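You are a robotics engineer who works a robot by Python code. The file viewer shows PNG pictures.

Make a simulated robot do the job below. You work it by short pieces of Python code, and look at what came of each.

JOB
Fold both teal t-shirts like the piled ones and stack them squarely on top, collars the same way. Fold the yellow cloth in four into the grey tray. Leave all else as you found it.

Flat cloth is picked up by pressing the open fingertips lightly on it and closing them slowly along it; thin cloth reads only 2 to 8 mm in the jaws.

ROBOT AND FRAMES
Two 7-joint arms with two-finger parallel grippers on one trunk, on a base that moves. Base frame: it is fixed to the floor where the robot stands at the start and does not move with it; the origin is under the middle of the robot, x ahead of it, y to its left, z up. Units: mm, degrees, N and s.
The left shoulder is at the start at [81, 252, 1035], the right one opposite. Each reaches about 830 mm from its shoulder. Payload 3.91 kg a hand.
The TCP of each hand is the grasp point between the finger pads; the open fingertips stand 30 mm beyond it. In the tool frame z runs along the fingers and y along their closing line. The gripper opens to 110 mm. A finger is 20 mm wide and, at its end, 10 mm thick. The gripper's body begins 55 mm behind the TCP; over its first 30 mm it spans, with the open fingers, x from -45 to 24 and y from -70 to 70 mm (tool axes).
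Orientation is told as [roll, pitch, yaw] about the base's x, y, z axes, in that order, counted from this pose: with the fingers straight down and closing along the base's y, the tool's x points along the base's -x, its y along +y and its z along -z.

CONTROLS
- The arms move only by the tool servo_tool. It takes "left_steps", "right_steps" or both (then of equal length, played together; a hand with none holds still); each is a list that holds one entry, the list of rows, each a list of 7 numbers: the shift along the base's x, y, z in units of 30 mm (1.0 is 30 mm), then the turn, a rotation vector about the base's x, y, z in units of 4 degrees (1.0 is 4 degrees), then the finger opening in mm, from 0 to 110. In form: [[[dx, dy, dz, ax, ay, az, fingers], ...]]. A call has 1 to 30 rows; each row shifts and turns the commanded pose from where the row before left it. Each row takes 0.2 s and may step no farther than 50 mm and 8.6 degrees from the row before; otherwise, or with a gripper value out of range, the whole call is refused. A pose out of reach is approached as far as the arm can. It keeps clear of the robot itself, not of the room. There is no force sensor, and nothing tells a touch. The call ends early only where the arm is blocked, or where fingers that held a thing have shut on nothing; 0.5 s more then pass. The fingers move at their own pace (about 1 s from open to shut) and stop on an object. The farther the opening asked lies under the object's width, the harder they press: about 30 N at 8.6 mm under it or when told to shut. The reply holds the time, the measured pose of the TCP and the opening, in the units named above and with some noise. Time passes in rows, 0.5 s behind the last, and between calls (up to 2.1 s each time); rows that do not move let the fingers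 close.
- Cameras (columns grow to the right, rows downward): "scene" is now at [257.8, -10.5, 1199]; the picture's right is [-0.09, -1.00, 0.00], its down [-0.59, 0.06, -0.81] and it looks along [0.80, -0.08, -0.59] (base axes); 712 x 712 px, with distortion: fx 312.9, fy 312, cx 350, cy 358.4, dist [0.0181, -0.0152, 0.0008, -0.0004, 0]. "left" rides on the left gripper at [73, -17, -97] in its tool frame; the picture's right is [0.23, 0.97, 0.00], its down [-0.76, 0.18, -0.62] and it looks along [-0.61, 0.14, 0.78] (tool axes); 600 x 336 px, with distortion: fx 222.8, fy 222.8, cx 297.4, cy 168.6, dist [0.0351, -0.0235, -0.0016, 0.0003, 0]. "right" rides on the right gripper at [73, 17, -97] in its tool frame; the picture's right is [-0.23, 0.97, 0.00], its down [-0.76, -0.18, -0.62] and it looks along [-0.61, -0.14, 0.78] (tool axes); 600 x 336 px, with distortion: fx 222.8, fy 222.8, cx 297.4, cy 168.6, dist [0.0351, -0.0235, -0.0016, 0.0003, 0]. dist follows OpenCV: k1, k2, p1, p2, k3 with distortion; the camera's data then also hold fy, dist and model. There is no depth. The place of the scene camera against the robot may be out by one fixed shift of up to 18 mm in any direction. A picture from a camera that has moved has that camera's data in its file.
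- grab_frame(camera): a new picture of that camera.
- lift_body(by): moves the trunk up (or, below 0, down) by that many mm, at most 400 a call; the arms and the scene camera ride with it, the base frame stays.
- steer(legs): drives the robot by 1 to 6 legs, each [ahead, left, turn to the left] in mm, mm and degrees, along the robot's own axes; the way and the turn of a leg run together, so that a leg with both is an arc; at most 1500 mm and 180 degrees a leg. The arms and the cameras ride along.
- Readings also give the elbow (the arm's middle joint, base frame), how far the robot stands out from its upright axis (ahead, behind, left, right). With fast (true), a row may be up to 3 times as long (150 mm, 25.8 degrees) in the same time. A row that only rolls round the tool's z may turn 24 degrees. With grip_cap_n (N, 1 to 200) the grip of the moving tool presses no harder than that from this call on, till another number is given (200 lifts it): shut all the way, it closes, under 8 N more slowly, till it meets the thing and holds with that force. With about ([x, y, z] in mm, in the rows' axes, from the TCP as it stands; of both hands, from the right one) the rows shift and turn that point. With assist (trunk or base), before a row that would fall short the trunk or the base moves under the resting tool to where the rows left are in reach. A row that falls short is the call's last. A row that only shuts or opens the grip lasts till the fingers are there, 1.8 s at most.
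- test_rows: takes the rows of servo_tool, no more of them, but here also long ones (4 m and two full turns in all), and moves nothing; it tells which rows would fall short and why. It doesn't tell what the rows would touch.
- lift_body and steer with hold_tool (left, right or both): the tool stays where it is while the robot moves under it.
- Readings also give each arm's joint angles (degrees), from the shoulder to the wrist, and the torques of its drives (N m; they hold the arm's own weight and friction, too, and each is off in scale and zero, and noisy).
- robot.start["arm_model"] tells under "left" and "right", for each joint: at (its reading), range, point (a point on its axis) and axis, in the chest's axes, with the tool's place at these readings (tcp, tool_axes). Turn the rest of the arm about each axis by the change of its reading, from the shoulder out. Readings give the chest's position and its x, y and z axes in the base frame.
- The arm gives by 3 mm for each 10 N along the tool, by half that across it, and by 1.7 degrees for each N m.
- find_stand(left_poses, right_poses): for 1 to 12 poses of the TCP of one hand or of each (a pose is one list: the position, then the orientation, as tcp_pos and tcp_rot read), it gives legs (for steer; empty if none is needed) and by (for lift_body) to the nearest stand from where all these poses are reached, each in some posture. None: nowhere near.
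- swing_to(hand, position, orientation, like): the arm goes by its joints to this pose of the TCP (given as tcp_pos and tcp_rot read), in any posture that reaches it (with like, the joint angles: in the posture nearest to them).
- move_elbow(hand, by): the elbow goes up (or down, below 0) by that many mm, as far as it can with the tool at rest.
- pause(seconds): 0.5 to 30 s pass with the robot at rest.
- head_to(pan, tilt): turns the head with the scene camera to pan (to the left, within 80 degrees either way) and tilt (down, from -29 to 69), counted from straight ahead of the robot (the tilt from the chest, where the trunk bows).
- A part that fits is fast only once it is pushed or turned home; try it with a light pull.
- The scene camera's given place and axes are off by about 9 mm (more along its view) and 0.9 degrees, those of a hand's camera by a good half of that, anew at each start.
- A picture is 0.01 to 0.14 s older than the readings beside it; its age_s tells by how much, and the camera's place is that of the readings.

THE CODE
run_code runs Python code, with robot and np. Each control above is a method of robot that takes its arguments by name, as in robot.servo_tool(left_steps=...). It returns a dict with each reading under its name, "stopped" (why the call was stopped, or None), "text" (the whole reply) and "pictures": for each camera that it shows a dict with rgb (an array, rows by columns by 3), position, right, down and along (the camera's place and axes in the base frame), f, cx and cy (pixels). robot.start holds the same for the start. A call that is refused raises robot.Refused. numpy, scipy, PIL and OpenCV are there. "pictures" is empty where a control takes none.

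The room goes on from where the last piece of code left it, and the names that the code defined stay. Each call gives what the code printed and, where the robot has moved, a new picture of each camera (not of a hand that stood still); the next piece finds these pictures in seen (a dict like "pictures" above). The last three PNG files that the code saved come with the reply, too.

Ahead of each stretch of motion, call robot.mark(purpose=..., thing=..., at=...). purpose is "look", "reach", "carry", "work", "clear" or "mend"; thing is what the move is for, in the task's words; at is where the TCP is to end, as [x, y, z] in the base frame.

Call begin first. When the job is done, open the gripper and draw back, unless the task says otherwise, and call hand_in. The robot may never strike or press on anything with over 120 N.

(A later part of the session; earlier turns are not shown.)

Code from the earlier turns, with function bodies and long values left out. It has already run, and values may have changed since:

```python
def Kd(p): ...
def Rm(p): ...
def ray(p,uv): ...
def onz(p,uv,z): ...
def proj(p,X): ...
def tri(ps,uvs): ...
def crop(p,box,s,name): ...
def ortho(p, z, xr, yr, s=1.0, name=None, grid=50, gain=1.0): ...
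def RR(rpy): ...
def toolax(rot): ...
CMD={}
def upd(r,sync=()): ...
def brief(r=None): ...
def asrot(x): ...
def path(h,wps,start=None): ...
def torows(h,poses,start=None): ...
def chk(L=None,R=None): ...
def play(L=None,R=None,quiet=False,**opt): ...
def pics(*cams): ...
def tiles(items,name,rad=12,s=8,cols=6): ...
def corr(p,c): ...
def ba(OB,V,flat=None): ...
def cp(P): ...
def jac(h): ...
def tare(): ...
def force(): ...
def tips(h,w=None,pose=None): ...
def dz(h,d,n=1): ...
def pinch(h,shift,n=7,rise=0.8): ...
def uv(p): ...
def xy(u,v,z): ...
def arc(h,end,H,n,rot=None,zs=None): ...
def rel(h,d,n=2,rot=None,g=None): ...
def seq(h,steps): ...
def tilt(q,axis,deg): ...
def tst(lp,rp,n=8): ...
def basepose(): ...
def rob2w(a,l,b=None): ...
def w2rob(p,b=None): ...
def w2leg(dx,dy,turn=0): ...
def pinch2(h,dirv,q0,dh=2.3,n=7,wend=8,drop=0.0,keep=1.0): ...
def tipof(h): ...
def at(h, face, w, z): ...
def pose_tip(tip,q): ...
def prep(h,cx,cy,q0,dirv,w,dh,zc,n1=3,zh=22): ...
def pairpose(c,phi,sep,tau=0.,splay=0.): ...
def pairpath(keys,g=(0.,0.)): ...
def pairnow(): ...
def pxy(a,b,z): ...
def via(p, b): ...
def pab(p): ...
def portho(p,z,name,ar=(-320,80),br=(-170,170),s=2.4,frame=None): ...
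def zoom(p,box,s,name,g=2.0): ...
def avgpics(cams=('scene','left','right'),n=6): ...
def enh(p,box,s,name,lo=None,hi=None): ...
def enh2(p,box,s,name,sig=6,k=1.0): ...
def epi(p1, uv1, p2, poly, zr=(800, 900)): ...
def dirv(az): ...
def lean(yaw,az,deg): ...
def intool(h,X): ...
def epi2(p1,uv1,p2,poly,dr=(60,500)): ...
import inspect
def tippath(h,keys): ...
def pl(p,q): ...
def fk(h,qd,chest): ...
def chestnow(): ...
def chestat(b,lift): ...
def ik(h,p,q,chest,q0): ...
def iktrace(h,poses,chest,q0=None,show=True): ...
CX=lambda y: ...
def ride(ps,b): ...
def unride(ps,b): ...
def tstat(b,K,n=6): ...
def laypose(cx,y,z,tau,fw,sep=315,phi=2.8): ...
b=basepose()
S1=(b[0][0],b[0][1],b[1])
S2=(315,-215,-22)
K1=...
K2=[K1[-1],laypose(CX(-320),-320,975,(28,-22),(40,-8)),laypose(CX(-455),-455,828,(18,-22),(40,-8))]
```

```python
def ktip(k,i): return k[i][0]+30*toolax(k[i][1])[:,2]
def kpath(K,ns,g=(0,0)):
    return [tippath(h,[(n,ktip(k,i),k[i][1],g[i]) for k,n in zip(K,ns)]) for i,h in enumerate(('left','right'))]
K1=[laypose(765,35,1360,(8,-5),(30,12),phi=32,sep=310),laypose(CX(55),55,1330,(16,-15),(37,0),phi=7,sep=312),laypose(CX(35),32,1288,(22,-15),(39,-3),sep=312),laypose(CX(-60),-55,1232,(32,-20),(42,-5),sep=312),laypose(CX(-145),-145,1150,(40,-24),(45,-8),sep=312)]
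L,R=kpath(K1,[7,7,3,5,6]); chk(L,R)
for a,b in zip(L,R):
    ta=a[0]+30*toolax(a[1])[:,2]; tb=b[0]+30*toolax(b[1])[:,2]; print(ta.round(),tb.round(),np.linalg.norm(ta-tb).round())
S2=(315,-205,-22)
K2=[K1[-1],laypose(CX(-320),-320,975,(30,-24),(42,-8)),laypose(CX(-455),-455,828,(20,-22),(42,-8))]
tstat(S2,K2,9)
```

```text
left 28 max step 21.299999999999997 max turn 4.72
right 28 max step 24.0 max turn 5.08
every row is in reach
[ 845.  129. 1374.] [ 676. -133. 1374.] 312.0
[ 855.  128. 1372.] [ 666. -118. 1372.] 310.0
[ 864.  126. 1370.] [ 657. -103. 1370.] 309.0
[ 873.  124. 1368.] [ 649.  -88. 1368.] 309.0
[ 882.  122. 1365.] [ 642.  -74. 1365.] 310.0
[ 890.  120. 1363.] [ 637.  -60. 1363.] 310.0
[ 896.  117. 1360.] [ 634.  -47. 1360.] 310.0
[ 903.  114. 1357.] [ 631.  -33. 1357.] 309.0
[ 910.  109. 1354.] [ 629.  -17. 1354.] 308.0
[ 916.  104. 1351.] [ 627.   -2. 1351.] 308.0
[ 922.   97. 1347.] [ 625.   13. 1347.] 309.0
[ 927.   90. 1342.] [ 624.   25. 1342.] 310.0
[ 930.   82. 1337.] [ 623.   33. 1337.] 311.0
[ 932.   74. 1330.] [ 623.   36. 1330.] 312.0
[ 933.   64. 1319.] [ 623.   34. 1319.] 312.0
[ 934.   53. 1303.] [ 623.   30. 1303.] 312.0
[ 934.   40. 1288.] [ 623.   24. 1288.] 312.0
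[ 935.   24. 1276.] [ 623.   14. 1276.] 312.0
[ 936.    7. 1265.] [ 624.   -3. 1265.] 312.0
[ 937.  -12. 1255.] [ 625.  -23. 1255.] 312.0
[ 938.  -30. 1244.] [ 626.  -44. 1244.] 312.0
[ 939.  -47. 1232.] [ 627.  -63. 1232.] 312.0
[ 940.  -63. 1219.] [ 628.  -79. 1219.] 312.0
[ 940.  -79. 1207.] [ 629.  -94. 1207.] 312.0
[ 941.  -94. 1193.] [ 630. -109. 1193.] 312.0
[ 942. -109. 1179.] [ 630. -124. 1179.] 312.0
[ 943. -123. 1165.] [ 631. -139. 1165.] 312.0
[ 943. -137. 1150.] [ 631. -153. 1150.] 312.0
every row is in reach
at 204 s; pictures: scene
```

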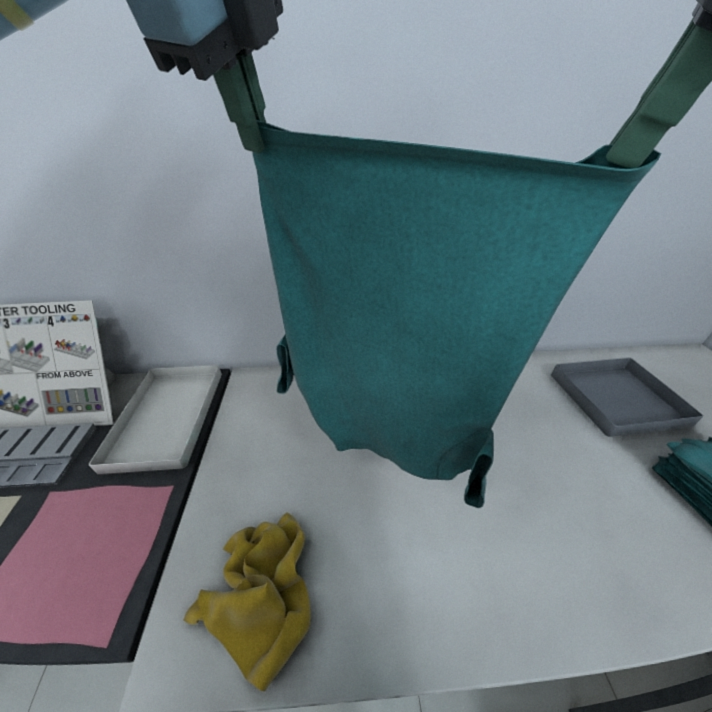

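```python
P=avgpics(('scene','left','right'),2)
def onplane(p,uv,o,n):
    r=ray(p,uv)[0]; c=np.array(p['position']); return c+r*((np.array(o)-c)@n)/(r@n)
n=dirv(62-90); o=tipof('left')
for uv_ in [(345,449),(385,458),(440,478),(478,505),(283,392),(283,337),(491,430)]: print(uv_,onplane(P['scene'],uv_,o,n).round())
enh(P['scene'],(250,310,530,530),4,'a.png')
enh(P['left'],(150,0,350,220),4,'b.png')
enh(P['right'],(260,0,420,220),4,'c.png')
```

```text
(345, 449) [793.  52. 892.]
(385, 458) [755. -19. 917.]
(440, 478) [ 709. -105.  926.]
(478, 505) [ 678. -165.  896.]
(283, 392) [854. 167. 990.]
(283, 337) [ 842.  145. 1124.]
(491, 430) [ 690. -142. 1076.]
at 204 s; pictures: a.png, b.png, c.png
```

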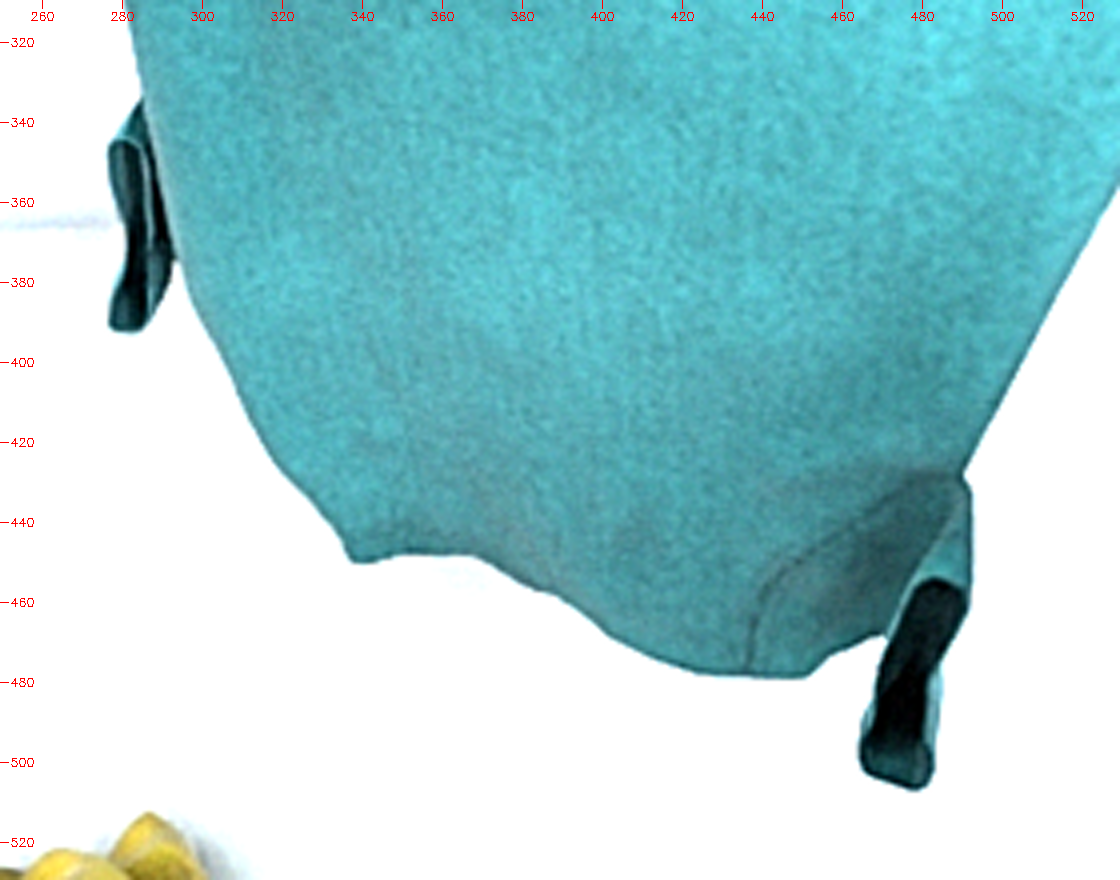

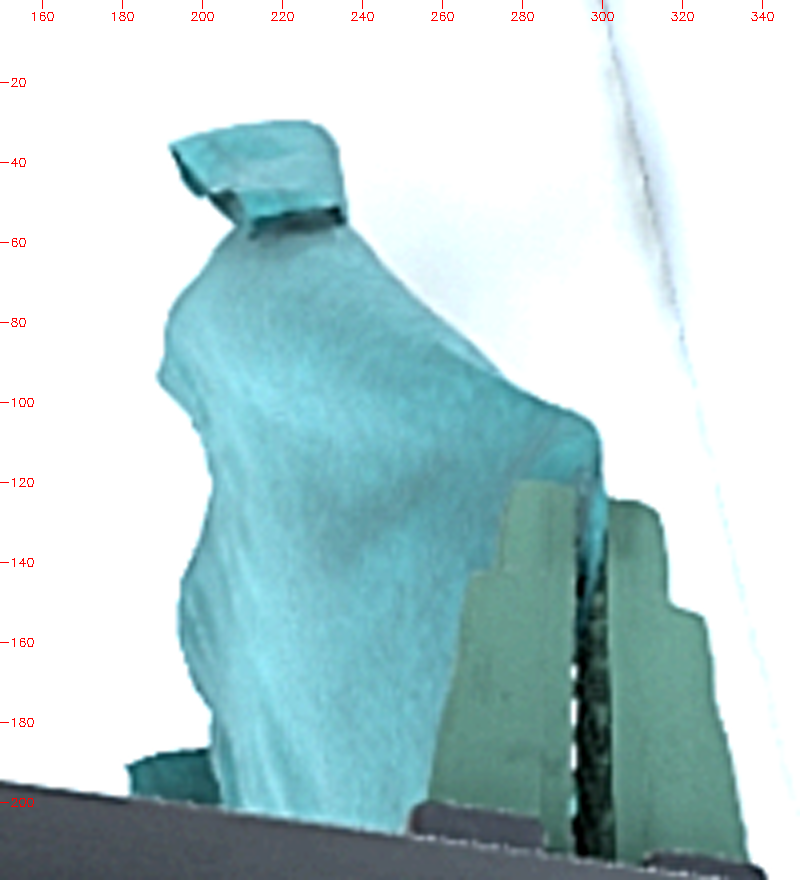

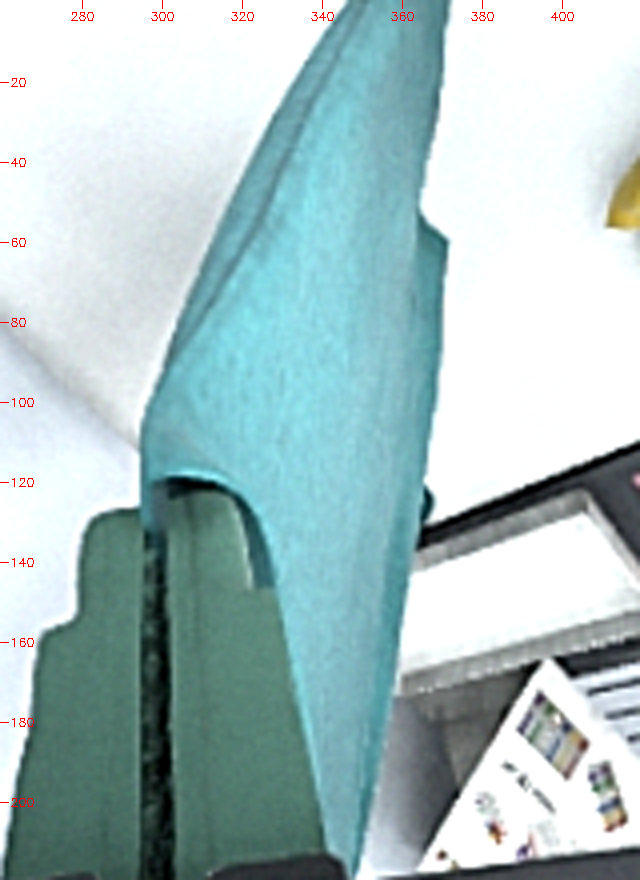

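```python
robot.mark(purpose='carry',thing='second teal t-shirt (lay it out flat, back up)',at=[float(v) for v in L[-1][0]])
play(L,R)
P=avgpics(('scene',),2)
crop(P['scene'],(150,200,712,712),2,'a.png')
```

```text
left [921.0, -125.1, 1166.9] [49.8, 32.9, -144.9] w 2.9 err [-0.3 -0.3  0.6] q [99.5, -14.4, -82.0, 52.8, 47.9, -48.9, -86.4] tq [19.6, 0.32, 6.73, -0.43, -0.46, 0.59, -0.27] el [612.1, 210.9, 1242.1]
right [635.5, -164.8, 1178.6] [24.0, 7.0, 6.3] w 1.9 err [-0.8 -0.3  1.5] q [126.8, 68.4, -99.4, 124.7, 125.3, -80.6, 56.1] tq [14.24, -6.0, 6.82, -1.21, 0.64, 0.3, 0.24] el [493.9, -491.8, 1306.9]
t 210.4 base [291.1, 48.1, 4.7] chest [290.7, 42.8, 1249.9] out [640.0, 280.0, 320.0, 620.0]
at 212 s; pictures: scene, right, left, a.png
```

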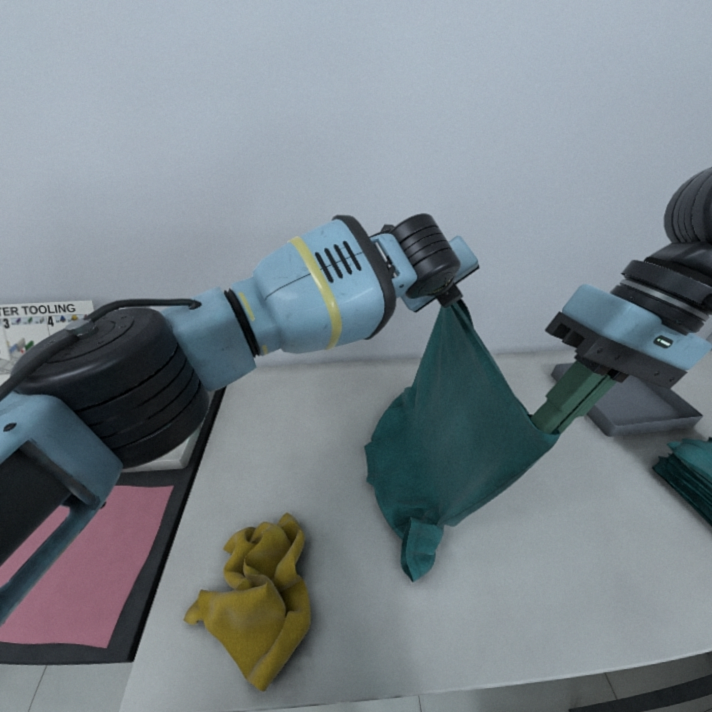

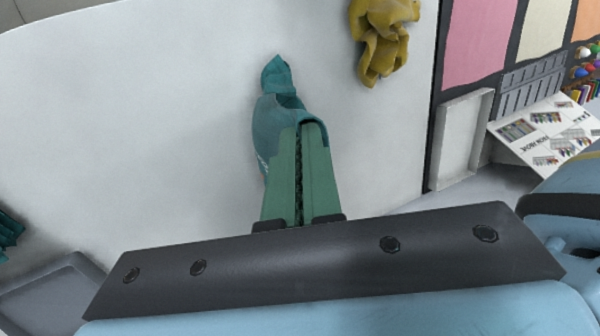

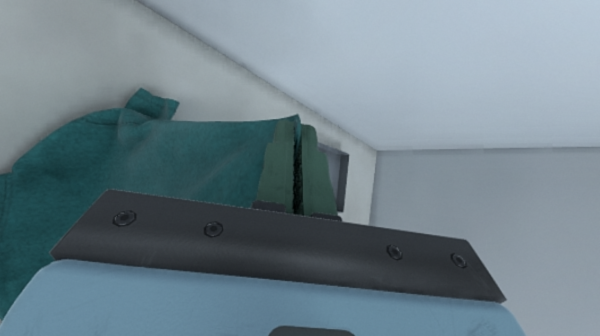

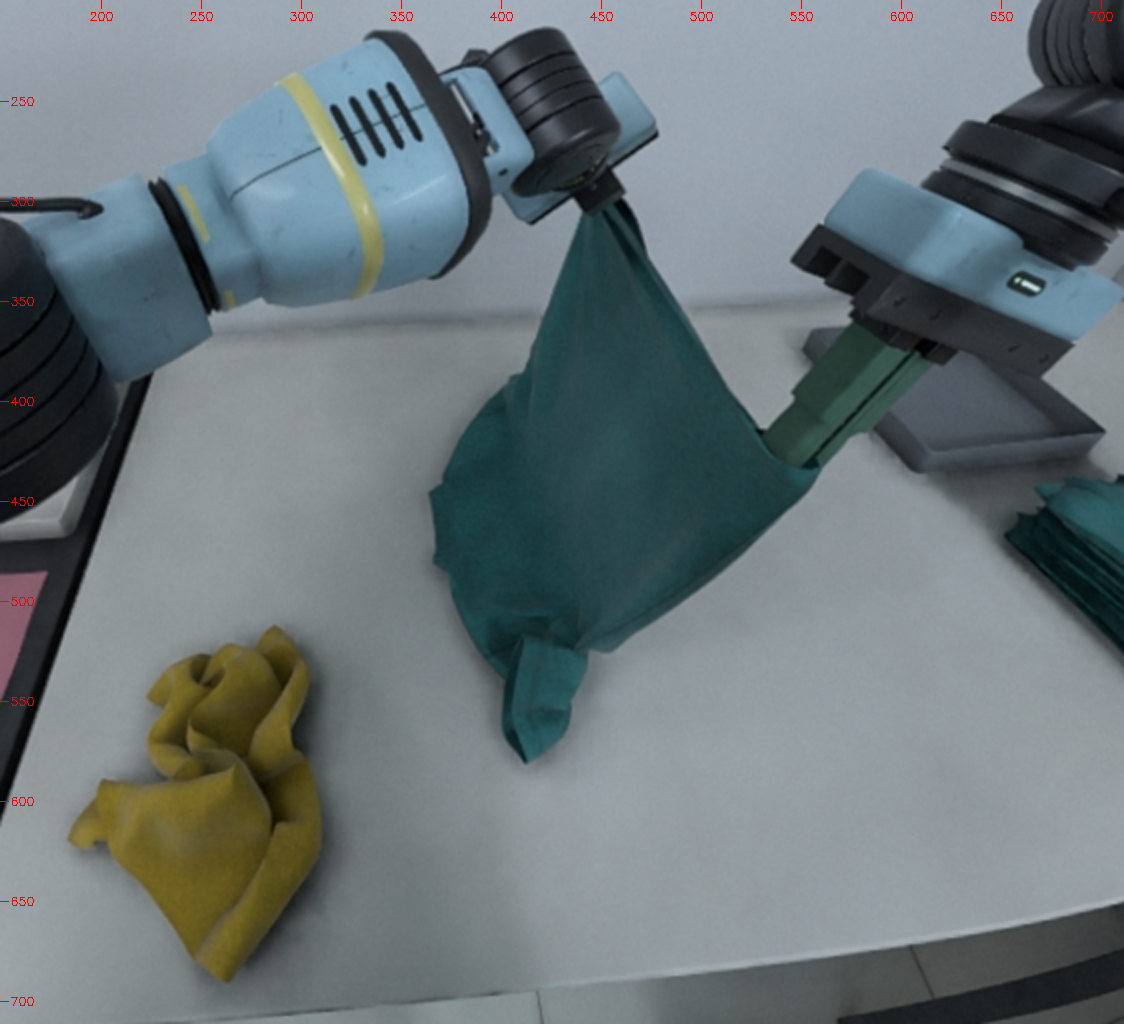

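```python
b=basepose(); leg=w2leg(S2[0]-b[0][0],S2[1]-b[0][1],S2[2]-b[1]); print(leg)
robot.mark(purpose='carry',thing='second teal t-shirt (lay it out flat, back up)',at=[float(v) for v in CMD['left'][0]])
r=robot.steer(legs=[leg],hold_tool='both'); print(r['stopped']); upd(r,('left','right')); brief(r)
P=avgpics(('scene',),2)
ortho(P['scene'],804,(450,1150),(-620,320),1.2,'a.png')
```

```text
[62.25569856707492, -248.87236313578586, -26.7]
None
left [920.3, -124.8, 1166.8] [49.7, 32.7, -144.8] w 2.9 err [0. 0. 0.] q [96.5, 69.3, -79.8, 122.5, 47.2, -57.5, -73.9] tq [12.65, 0.66, 8.5, -1.19, -0.8, 0.44, -0.15] el [674.0, 243.1, 1239.1]
right [635.2, -164.0, 1178.7] [23.8, 7.1, 6.5] w 1.9 err [0. 0. 0.] q [122.5, -2.9, -92.8, 92.4, 128.3, -66.9, 63.0] tq [18.88, 1.71, 7.95, -2.31, 0.52, 0.36, 0.25] el [544.9, -522.1, 1363.9]
t 217.6 base [317.5, -213.9, -21.8] chest [315.7, -209.5, 1249.3] out [560.0, 280.0, 620.0, 310.0]
at 218 s; pictures: scene, a.png
```

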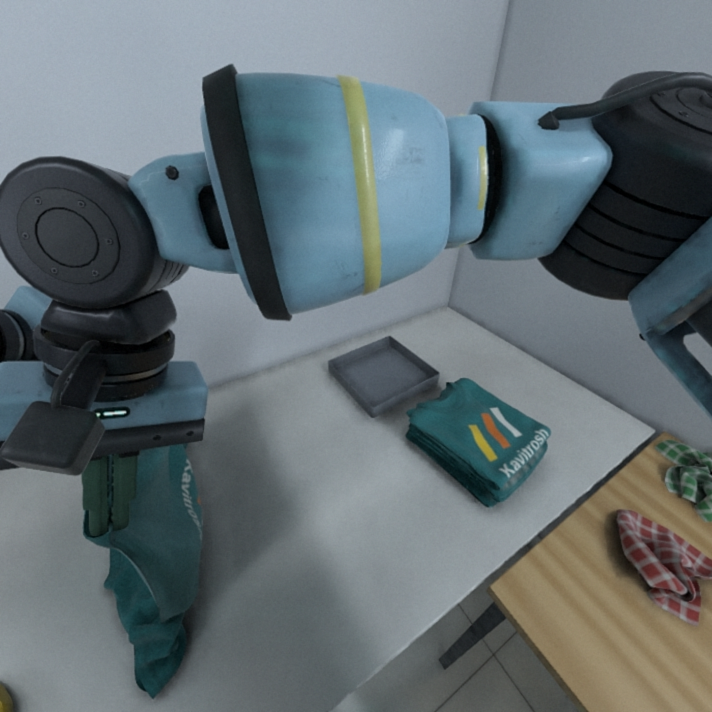

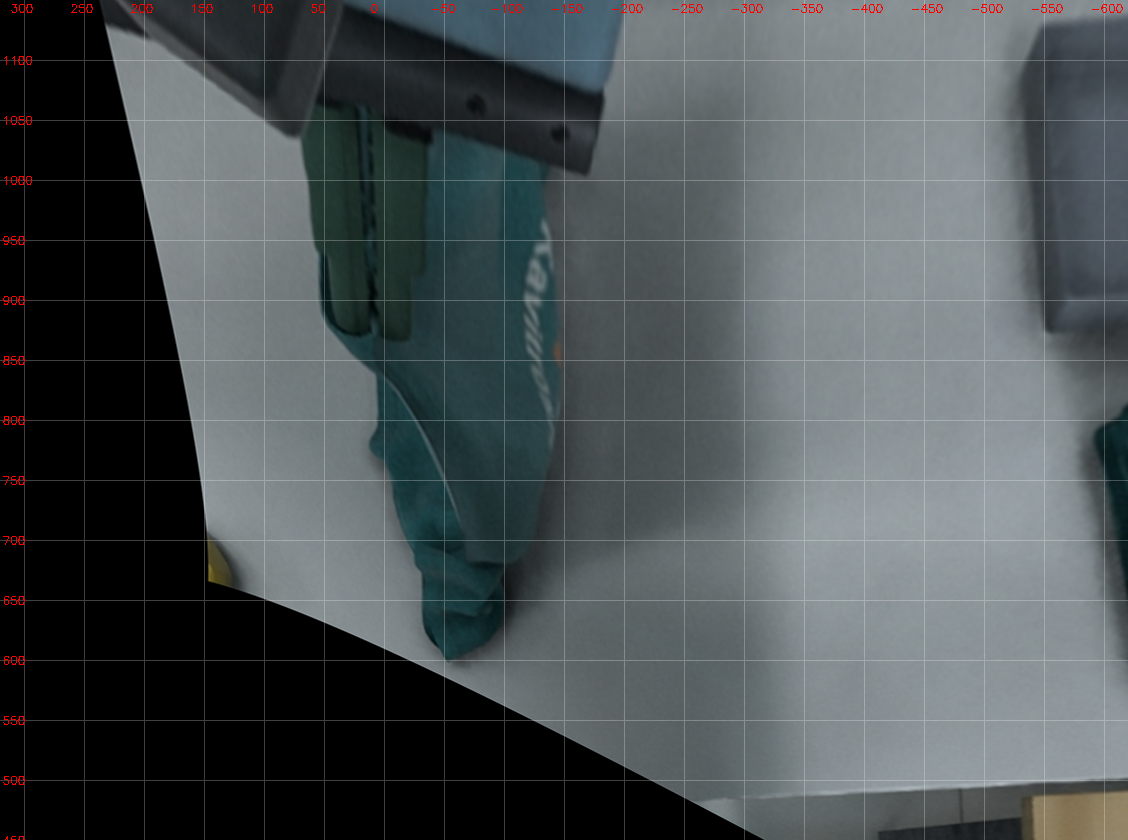

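```python
P=avgpics(('scene','left','right'),3)
ortho(P['left'],806,(500,1150),(-300,200),1.5,'a.png',gain=1.5)
ortho(P['right'],806,(450,1100),(-300,200),1.5,'b.png',gain=1.5)
```

```text
at 218 s; pictures: a.png, b.png
```

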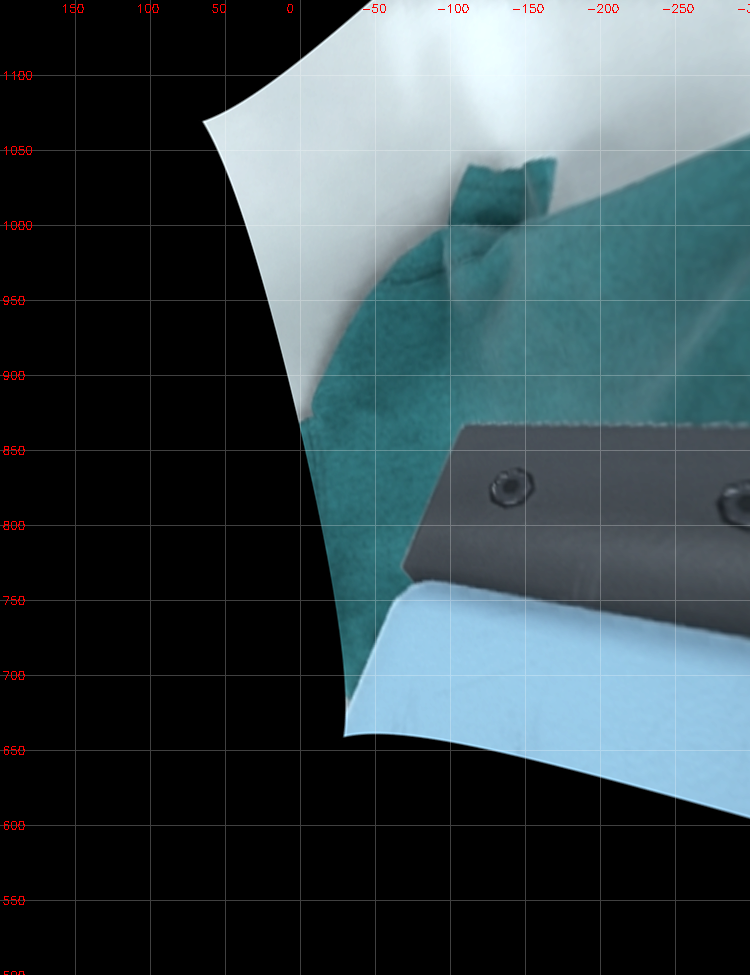

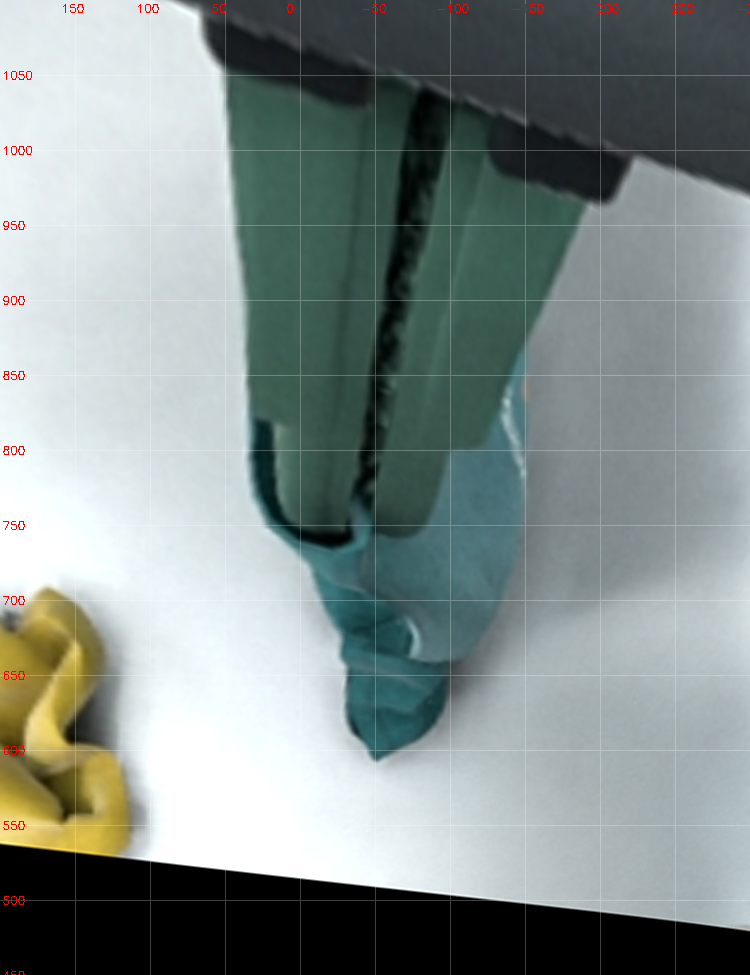

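```python
K2=[laypose(795,-290,1040,(33,-22),(43,-8),sep=314,phi=1.5),laypose(803,-420,905,(26,-16),(42,-8),sep=318,phi=0.5),laypose(806,-478,838,(22,-10),(42,-6),sep=320,phi=0),laypose(806,-494,822,(22,-8),(42,-5),sep=320,phi=0)]
L,R=kpath(K2,[7,7,4,3]); chk(L,R)
iktrace('left',[k[0] for k in K2],chestnow())
```

```text
left 21 max step 27.900000000000002 max turn 1.08
right 21 max step 27.0 max turn 1.6
left hand would fall short: row 19, 20, 21 (row 19: the arm is stretched; short by 4.0 mm and 0.0 degrees; the last pose is in reach with the trunk moved by -100.0 mm; with assist the robot looks for a place from which the rows are in reach)
left [ 931. -274. 1058.] e 0.0 [ 89.  41. -87. 105.  32. -63. -67.] [ 746.  101. 1191.]
left [ 942. -409.  925.] e 0.0 [ 81.  12. -92.  67.  26. -55. -69.] [ 731.  -61. 1131.]
left [ 946. -470.  859.] e 0.0 [ 76. -12. -92.  25.  30. -39. -81.] [ 658. -180. 1107.]
left [ 946. -486.  843.] e 11.2 [ 74. -19. -89.  11.  30. -31. -86.] [ 628. -210. 1105.]
at 218 s; pictures: scene
```

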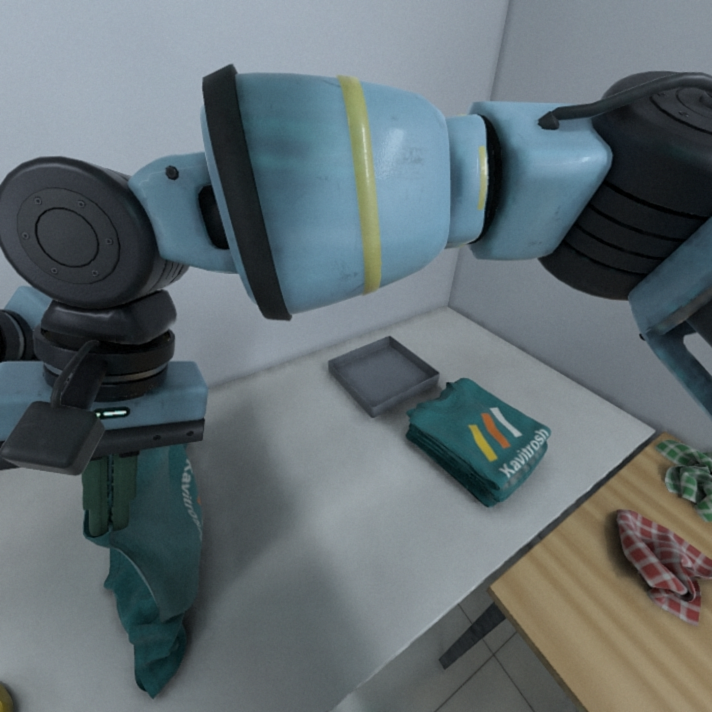

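```python
b=basepose(); Sb=(b[0][0],b[0][1],b[1])
K2=[laypose(795,-290,1040,(30,-22),(40,-8),sep=314,phi=1.5),laypose(803,-425,900,(24,-16),(38,-8),sep=318,phi=0.5)]
L,R=kpath(K2,[7,7]); chk(L,R)
for ta,fw in((22,35),(15,30),(10,30),(20,20)):
    K3=[K2[-1],laypose(806,-494,822,(ta,-8),(fw,-5),sep=320,phi=0)]
    iktrace('left',[k[0] for k in K3],chestat(Sb,0),[120,12,-92,67,50,-75,-80])
iktrace('right',[k[1] for k in K3],chestat(Sb,0))
```

```text
left 14 max step 29.099999999999998 max turn 1.64
right 14 max step 28.2 max turn 0.88
every row is in reach
left [ 943. -414.  922.] e 0.0 [124.  21. -87.  93.  49. -77. -73.] [ 819.  -46. 1039.]
left [ 949. -485.  845.] e 0.0 [118.   8. -90.  74.  48. -69. -77.] [ 800. -121. 1003.]
left [ 943. -414.  922.] e 0.0 [124.  21. -87.  93.  49. -77. -73.] [ 819.  -46. 1039.]
left [ 951. -487.  847.] e 0.0 [119.   3. -88.  65.  56. -74. -88.] [ 792. -143. 1010.]
left [ 943. -414.  922.] e 0.0 [124.  21. -87.  93.  49. -77. -73.] [ 819.  -46. 1039.]
left [ 951. -489.  848.] e 0.0 [120.   0. -89.  60.  57. -77. -92.] [ 784. -161. 1015.]
left [ 943. -414.  922.] e 0.0 [124.  21. -87.  93.  49. -77. -73.] [ 819.  -46. 1039.]
left [ 956. -484.  848.] e 0.0 [117.   6. -82.  63.  64. -71. -96.] [ 797. -130. 1002.]
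right [ 648. -435.  929.] e 0.0 [138.  35. -92. 118. 118. -80.  57.] [ 497. -738. 1104.]
right [ 649. -498.  852.] e 0.0 [ 134.   42. -101.  121.  103.  -79.   55.] [ 471. -762. 1076.]
at 218 s; pictures: scene
```

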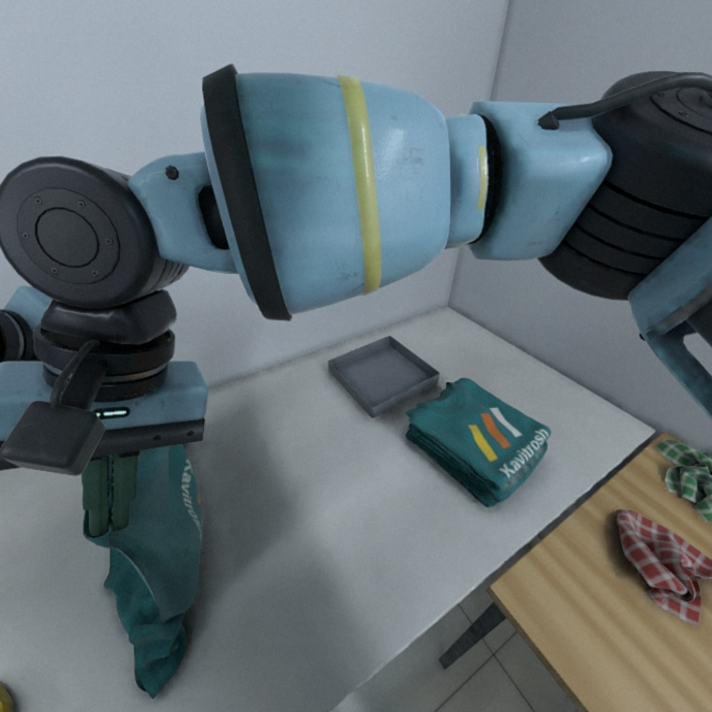

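```python
K2=[laypose(795,-290,1040,(30,-22),(40,-8),sep=314,phi=1.5),laypose(803,-425,900,(20,-16),(36,-8),sep=318,phi=0.5)]
L,R=kpath(K2,[7,7]); chk(L,R)
robot.mark(purpose='carry',thing='second teal t-shirt (lay it out flat, back up)',at=[float(v) for v in L[-1][0]])
r=play(L,R)
if not r['stopped']:
    r=robot.lift_body(by=-200,hold_tool='both'); print(r['stopped']); upd(r,('left','right')); brief(r)
    r=robot.head_to(pan=22,tilt=48); upd(r)
P=avgpics(('scene',),2)
ortho(P['scene'],804,(450,1150),(-620,320),1.2,'a.png')
```

```text
left 14 max step 29.099999999999998 max turn 1.64
right 14 max step 28.2 max turn 0.88
every row is in reach
left [943.1, -415.3, 923.0] [24.6, 33.6, -165.3] w 2.9 err [-1.2  0.2  0.2] q [83.4, 8.5, -92.7, 60.6, 38.9, -55.2, -80.8] tq [21.04, -1.19, 7.3, -0.48, -0.69, 0.31, -0.33] el [729.1, -82.0, 1142.9]
right [648.5, -434.3, 928.5] [16.2, 7.9, 2.9] w 1.9 err [ 0.2  0.2 -0.1] q [103.1, 27.0, -116.6, 99.9, 106.7, -58.6, 40.1] tq [22.32, -1.6, 7.06, 1.1, 0.46, -0.2, 0.26] el [479.9, -684.0, 1243.1]
t 221.7 base [317.5, -213.9, -21.8] chest [315.8, -208.7, 1249.4] out [690.0, 280.0, 340.0, 450.0]
None
left [944.2, -415.8, 923.6] [24.6, 33.6, -165.1] w 2.9 err [0. 0. 0.] q [118.6, 17.6, -78.5, 89.3, 47.6, -83.5, -81.2] tq [19.99, -0.42, 8.59, -0.19, -0.88, 0.28, -0.33] el [815.0, -60.1, 1017.0]
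right [648.6, -435.1, 929.3] [16.2, 7.8, 2.9] w 1.9 err [0. 0. 0.] q [142.2, 35.6, -98.4, 117.6, 120.4, -76.5, 54.2] tq [18.6, -2.42, 7.35, -0.99, 0.57, 0.0, 0.21] el [490.8, -732.9, 1127.0]
t 225.6 base [317.5, -214.0, -21.8] chest [377.3, -234.2, 1050.6] out [690.0, 320.0, 390.0, 490.0]
at 227 s; pictures: scene, right, left, a.png
```

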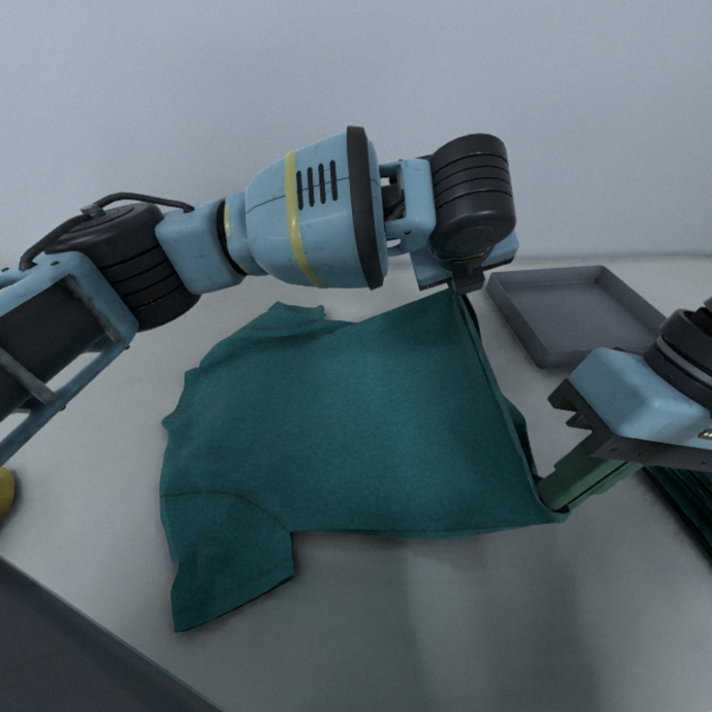

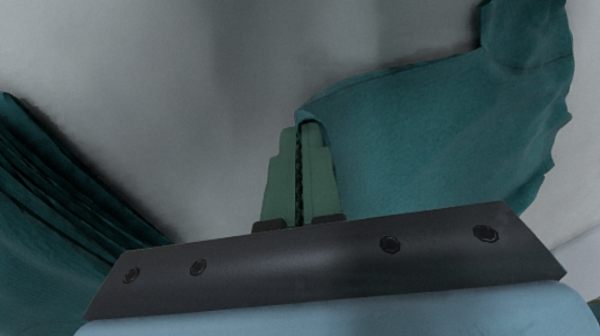

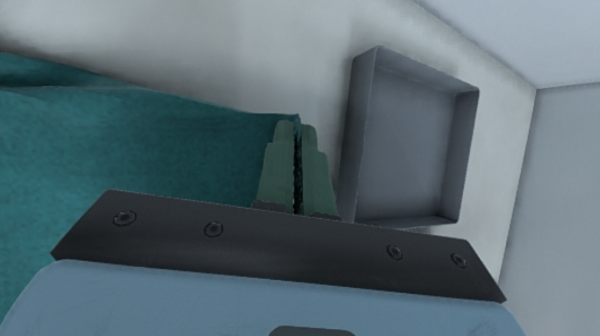

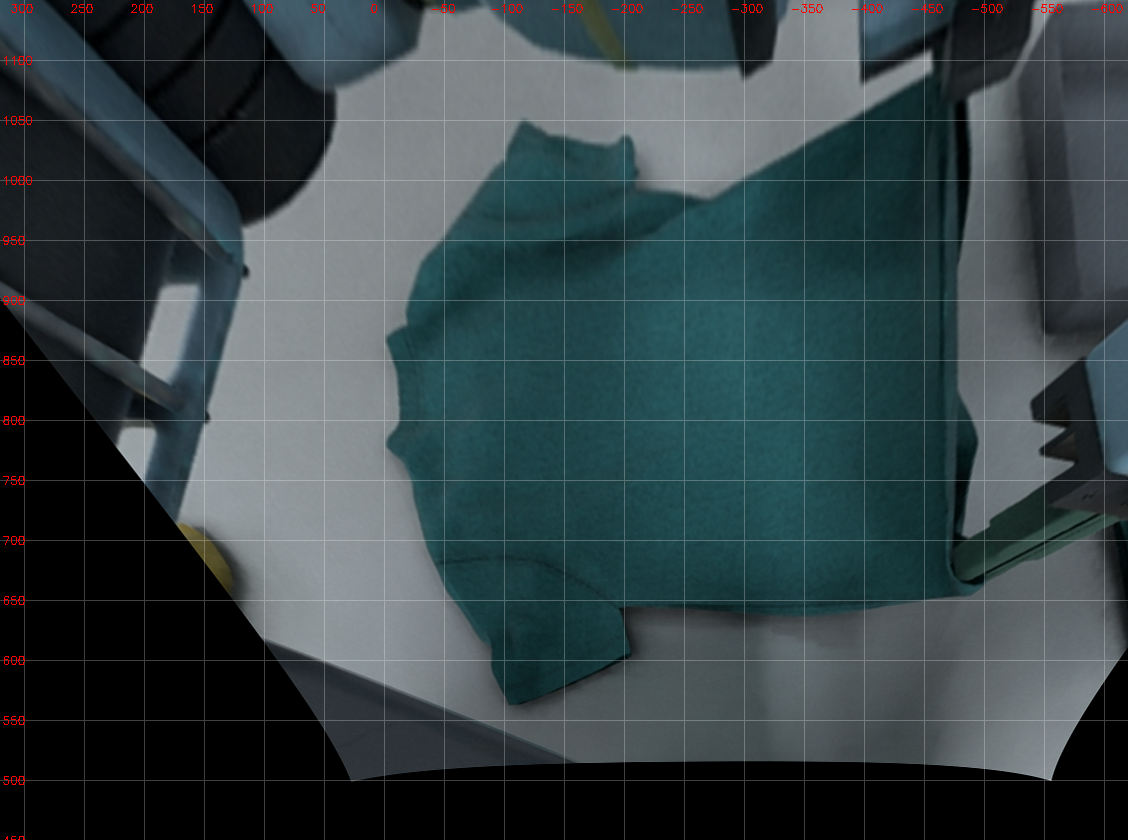

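```python
K3=[laypose(808,-468,852,(2,-15),(30,-6),sep=320,phi=0.5),laypose(810,-490,824,(-10,-12),(24,-5),sep=322,phi=0.5)]
L,R=kpath(K3,[5,4]); chk(L,R)
robot.mark(purpose='carry',thing='second teal t-shirt (lay it out flat, back up)',at=[float(v) for v in L[-1][0]])
r=play(L,R)
P=avgpics(('scene','left','right'),2)
ortho(P['scene'],804,(450,1150),(-620,100),1.4,'a.png')
```

```text
left 9 max step 15.3 max turn 3.84
right 9 max step 14.7 max turn 0.8
left hand would fall short: row 8, 9 (row 8: the arm would meet the robot's body; short by 4.0 mm and 1.0 degrees; no clear posture reaches the last pose from here; it does with the base 100.0 mm ahead and 0.0 to the left; it does with the tool turned by [-19.0, -19.0, -12.0] degrees about the base axes; with assist the robot looks for a place from which the rows are in reach)
left [956.9, -484.4, 859.1] [-6.8, 25.9, 177.4] w 2.9 err [-1.9  9.1  8.1] q [120.6, -14.4, -84.2, 33.4, 56.5, -87.5, -111.4] tq [21.12, 0.51, 4.19, 0.5, -0.68, 0.14, -0.21] el [737.1, -226.9, 1026.0]
right [651.7, -493.1, 858.6] [12.8, 5.2, 1.7] w 1.9 err [0.  4.5 5.4] q [136.0, 42.7, -104.0, 119.4, 107.8, -74.2, 49.5] tq [19.45, -2.49, 7.22, 0.09, 0.54, -0.2, 0.25] el [465.2, -760.1, 1089.2]
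t 229.1 base [317.5, -214.0, -21.8] chest [377.4, -234.0, 1050.6] out [730.0, 320.0, 320.0, 530.0]
at 229 s; pictures: scene, right, left, a.png
```

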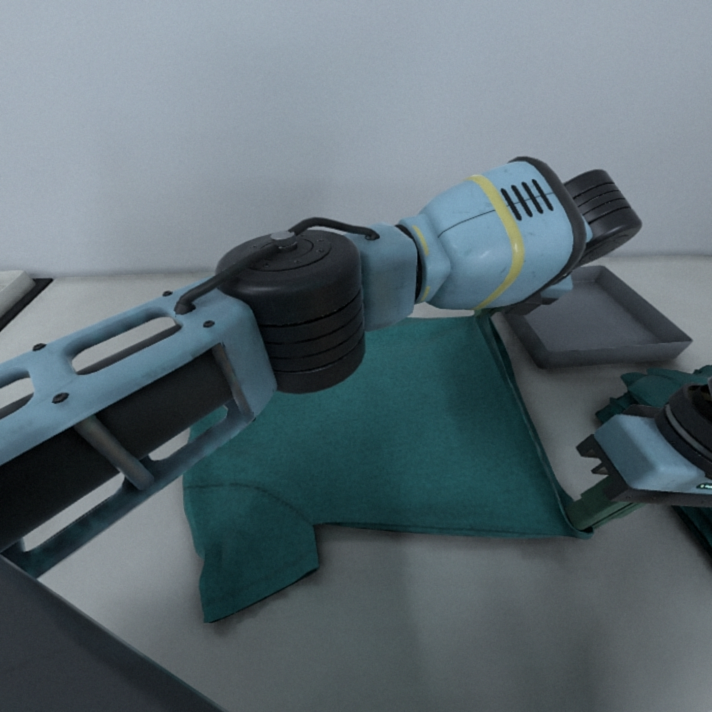

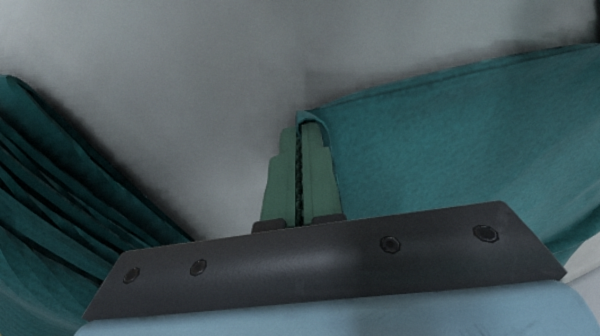

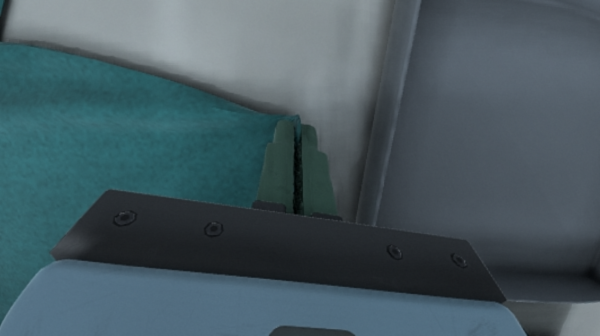

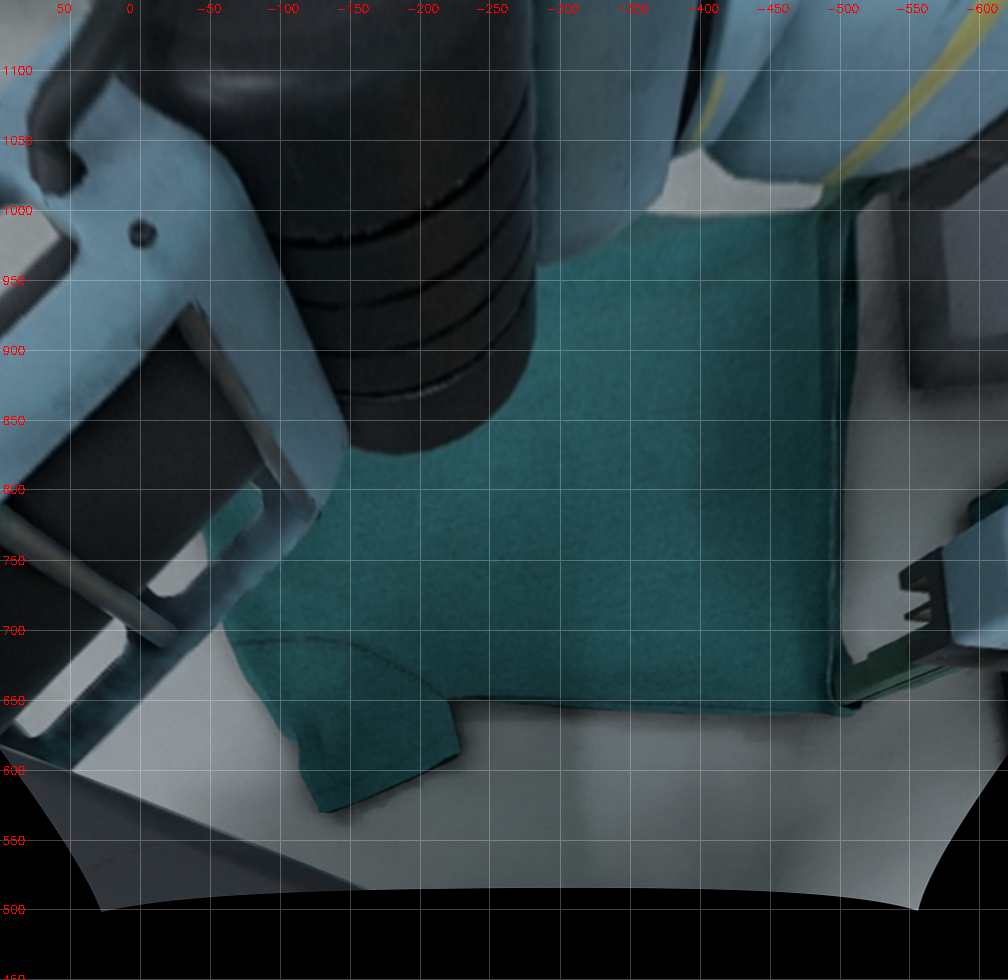

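```python
upd(r,('left','right')); CMD['left']=CMD['left'][:2]+(0.,); CMD['right']=CMD['right'][:2]+(0.,)
tl,tr=tipof('left'),tipof('right'); print(tl,tr)
ql=laypose(800,0,0,(4,0),(26,0))[0][1]
L=tippath('left',[(1,tl,None,0),(3,tl+[0,0,-2],None,28),(3,tl+[-3,2,36],ql,30),(5,[930,-330,935],lean(-150,-10,18),34),(8,[905,40,960],lean(-92,0,12),38)])
R=tippath('right',[(1,tr,None,0),(3,tr+[0,-4,-4],None,20),(3,tr+[0,-20,34],None,24),(5,[690,-530,945],lean(35,0,0),32),(8,[770,-570,975],lean(88,0,0),38)])
chk(L,R)
```

```text
[ 970.05961321 -481.44179506  832.30310459] [ 648.85258257 -486.53512779  829.46591915]
left 20 max step 55.2 max turn 7.24
right 20 max step 21.9 max turn 7.32
every row is in reach
at 229 s; pictures: scene
```

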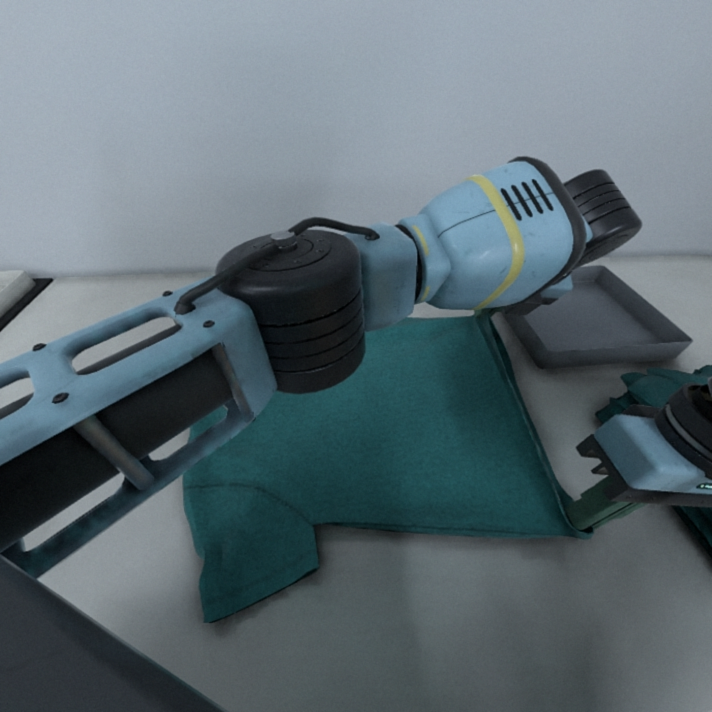

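```python
L=tippath('left',[(1,tl,None,0),(3,tl+[0,0,-2],None,28),(3,tl+[-3,2,36],ql,30),(5,[930,-330,935],lean(-150,-10,18),34),(10,[905,40,960],lean(-92,0,12),38)])
R=tippath('right',[(1,tr,None,0),(3,tr+[0,-4,-4],None,20),(3,tr+[0,-20,34],None,24),(5,[690,-530,945],lean(35,0,0),32),(10,[770,-560,975],lean(88,0,0),38)])
robot.mark(purpose='clear',thing='second teal t-shirt',at=[float(v) for v in L[-1][0]])
r=play(L,R)
P=avgpics(('scene','left','right'),4); P2a=P
ortho(P['scene'],804,(500,1150),(-620,60),1.5,'a.png',gain=1.5)
```

```text
left [899.0, 40.1, 989.3] [11.7, -0.1, -91.8] w 36.9 err [ 0.2  0.1 -0. ] q [128.6, 80.3, -70.1, 113.5, 91.3, -105.2, -37.7] tq [9.52, -1.56, 7.58, -1.57, -0.19, 0.05, -0.28] el [683.0, 263.1, 1054.2]
right [769.6, -560.3, 1005.3] [0.1, -0.3, 88.2] w 36.2 err [-0.4 -0.3  0.3] q [143.5, 31.0, -91.7, 87.6, 107.0, -99.1, -52.3] tq [23.22, -1.35, 7.54, -1.23, -0.02, 0.05, 0.26] el [509.0, -715.1, 1137.9]
t 234.0 base [317.5, -214.0, -21.8] chest [377.9, -234.1, 1047.8] out [610.0, 320.0, 640.0, 470.0]
at 234 s; pictures: scene, right, left, a.png
```

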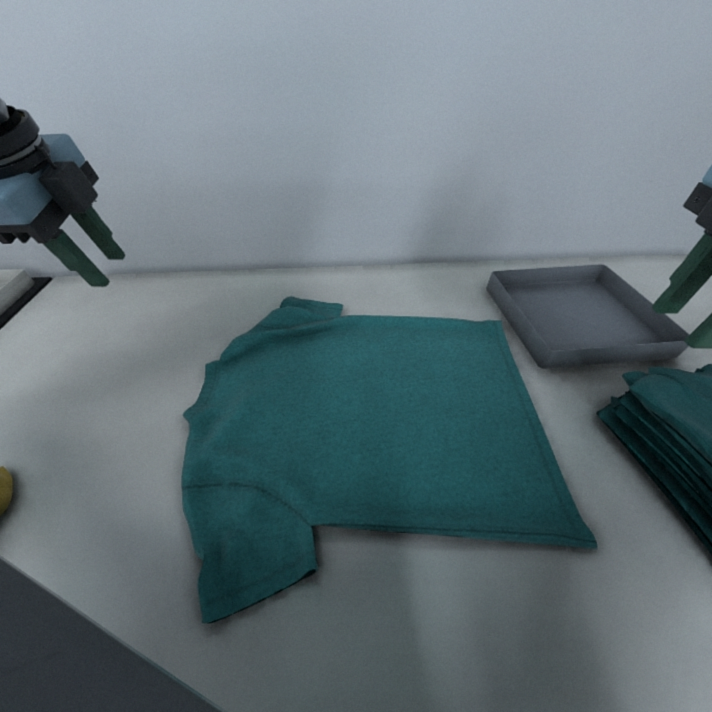

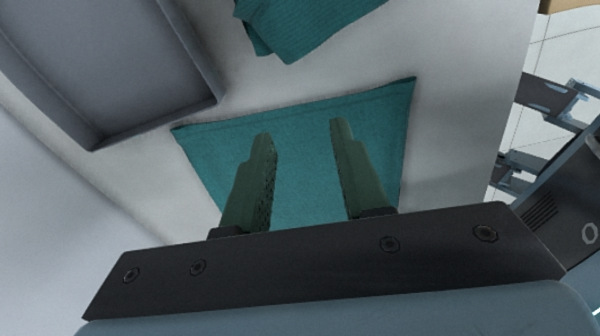

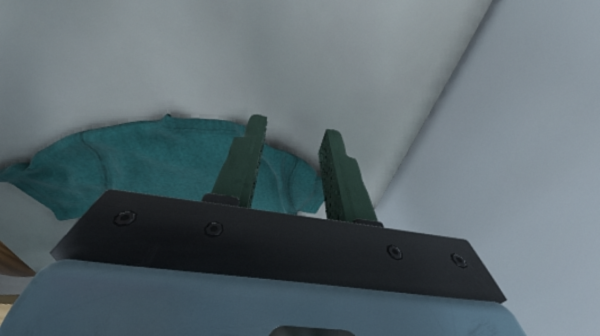

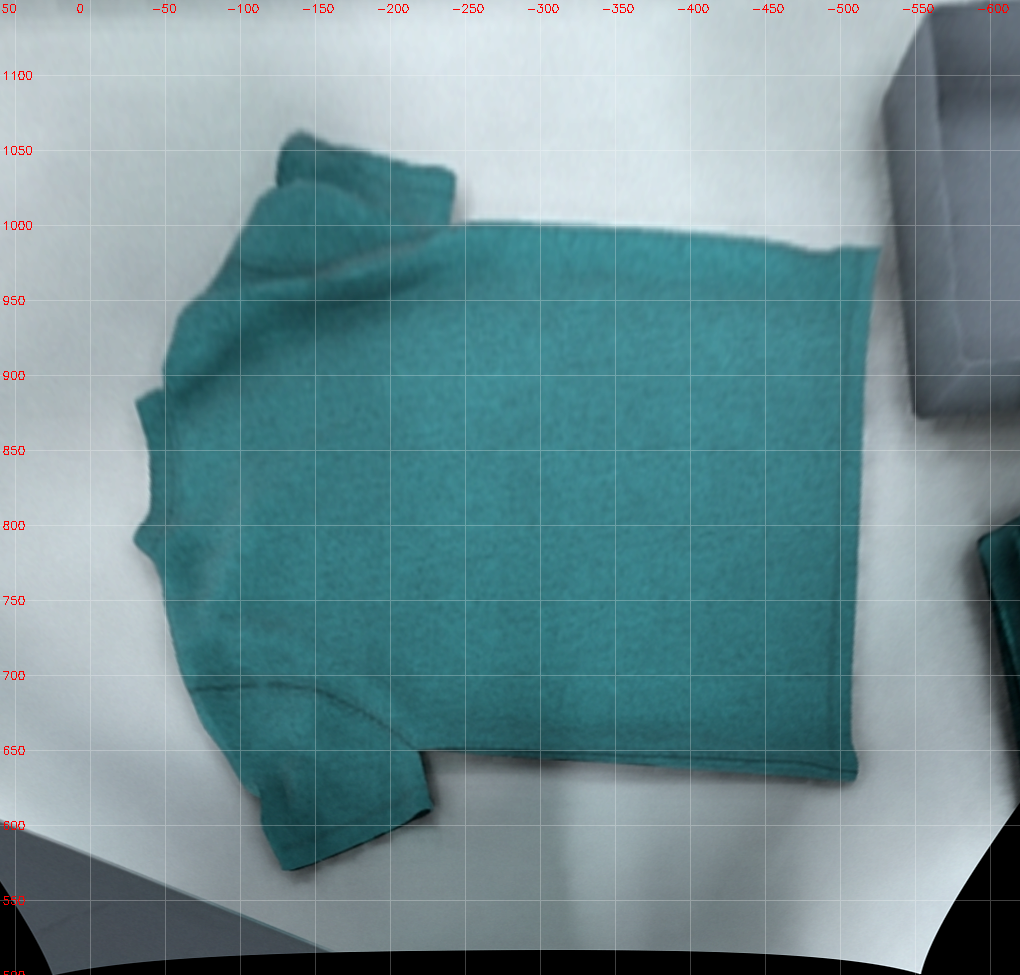

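```python
import linecache
fn=inspect.getsourcefile(arc) or arc.__code__.co_filename; print(fn, pinch.__code__.co_filename, pinch2.__code__.co_filename, prep.__code__.co_filename, pairpath.__code__.co_filename, kpath.__code__.co_filename)
pre=''.join(c for c in arc.__code__.co_filename if not c.isdigit())
mine=[k for k in linecache.cache if ''.join(c for c in k if not c.isdigit())==pre]
print(len(mine),mine[:3],mine[-3:])
```

```text
code20 code19 code37 code46 code48 code115
127 ['code0', 'code1', 'code2'] ['code124', 'code125', 'code126']
at 234 s; pictures: none, as the robot has not moved
```

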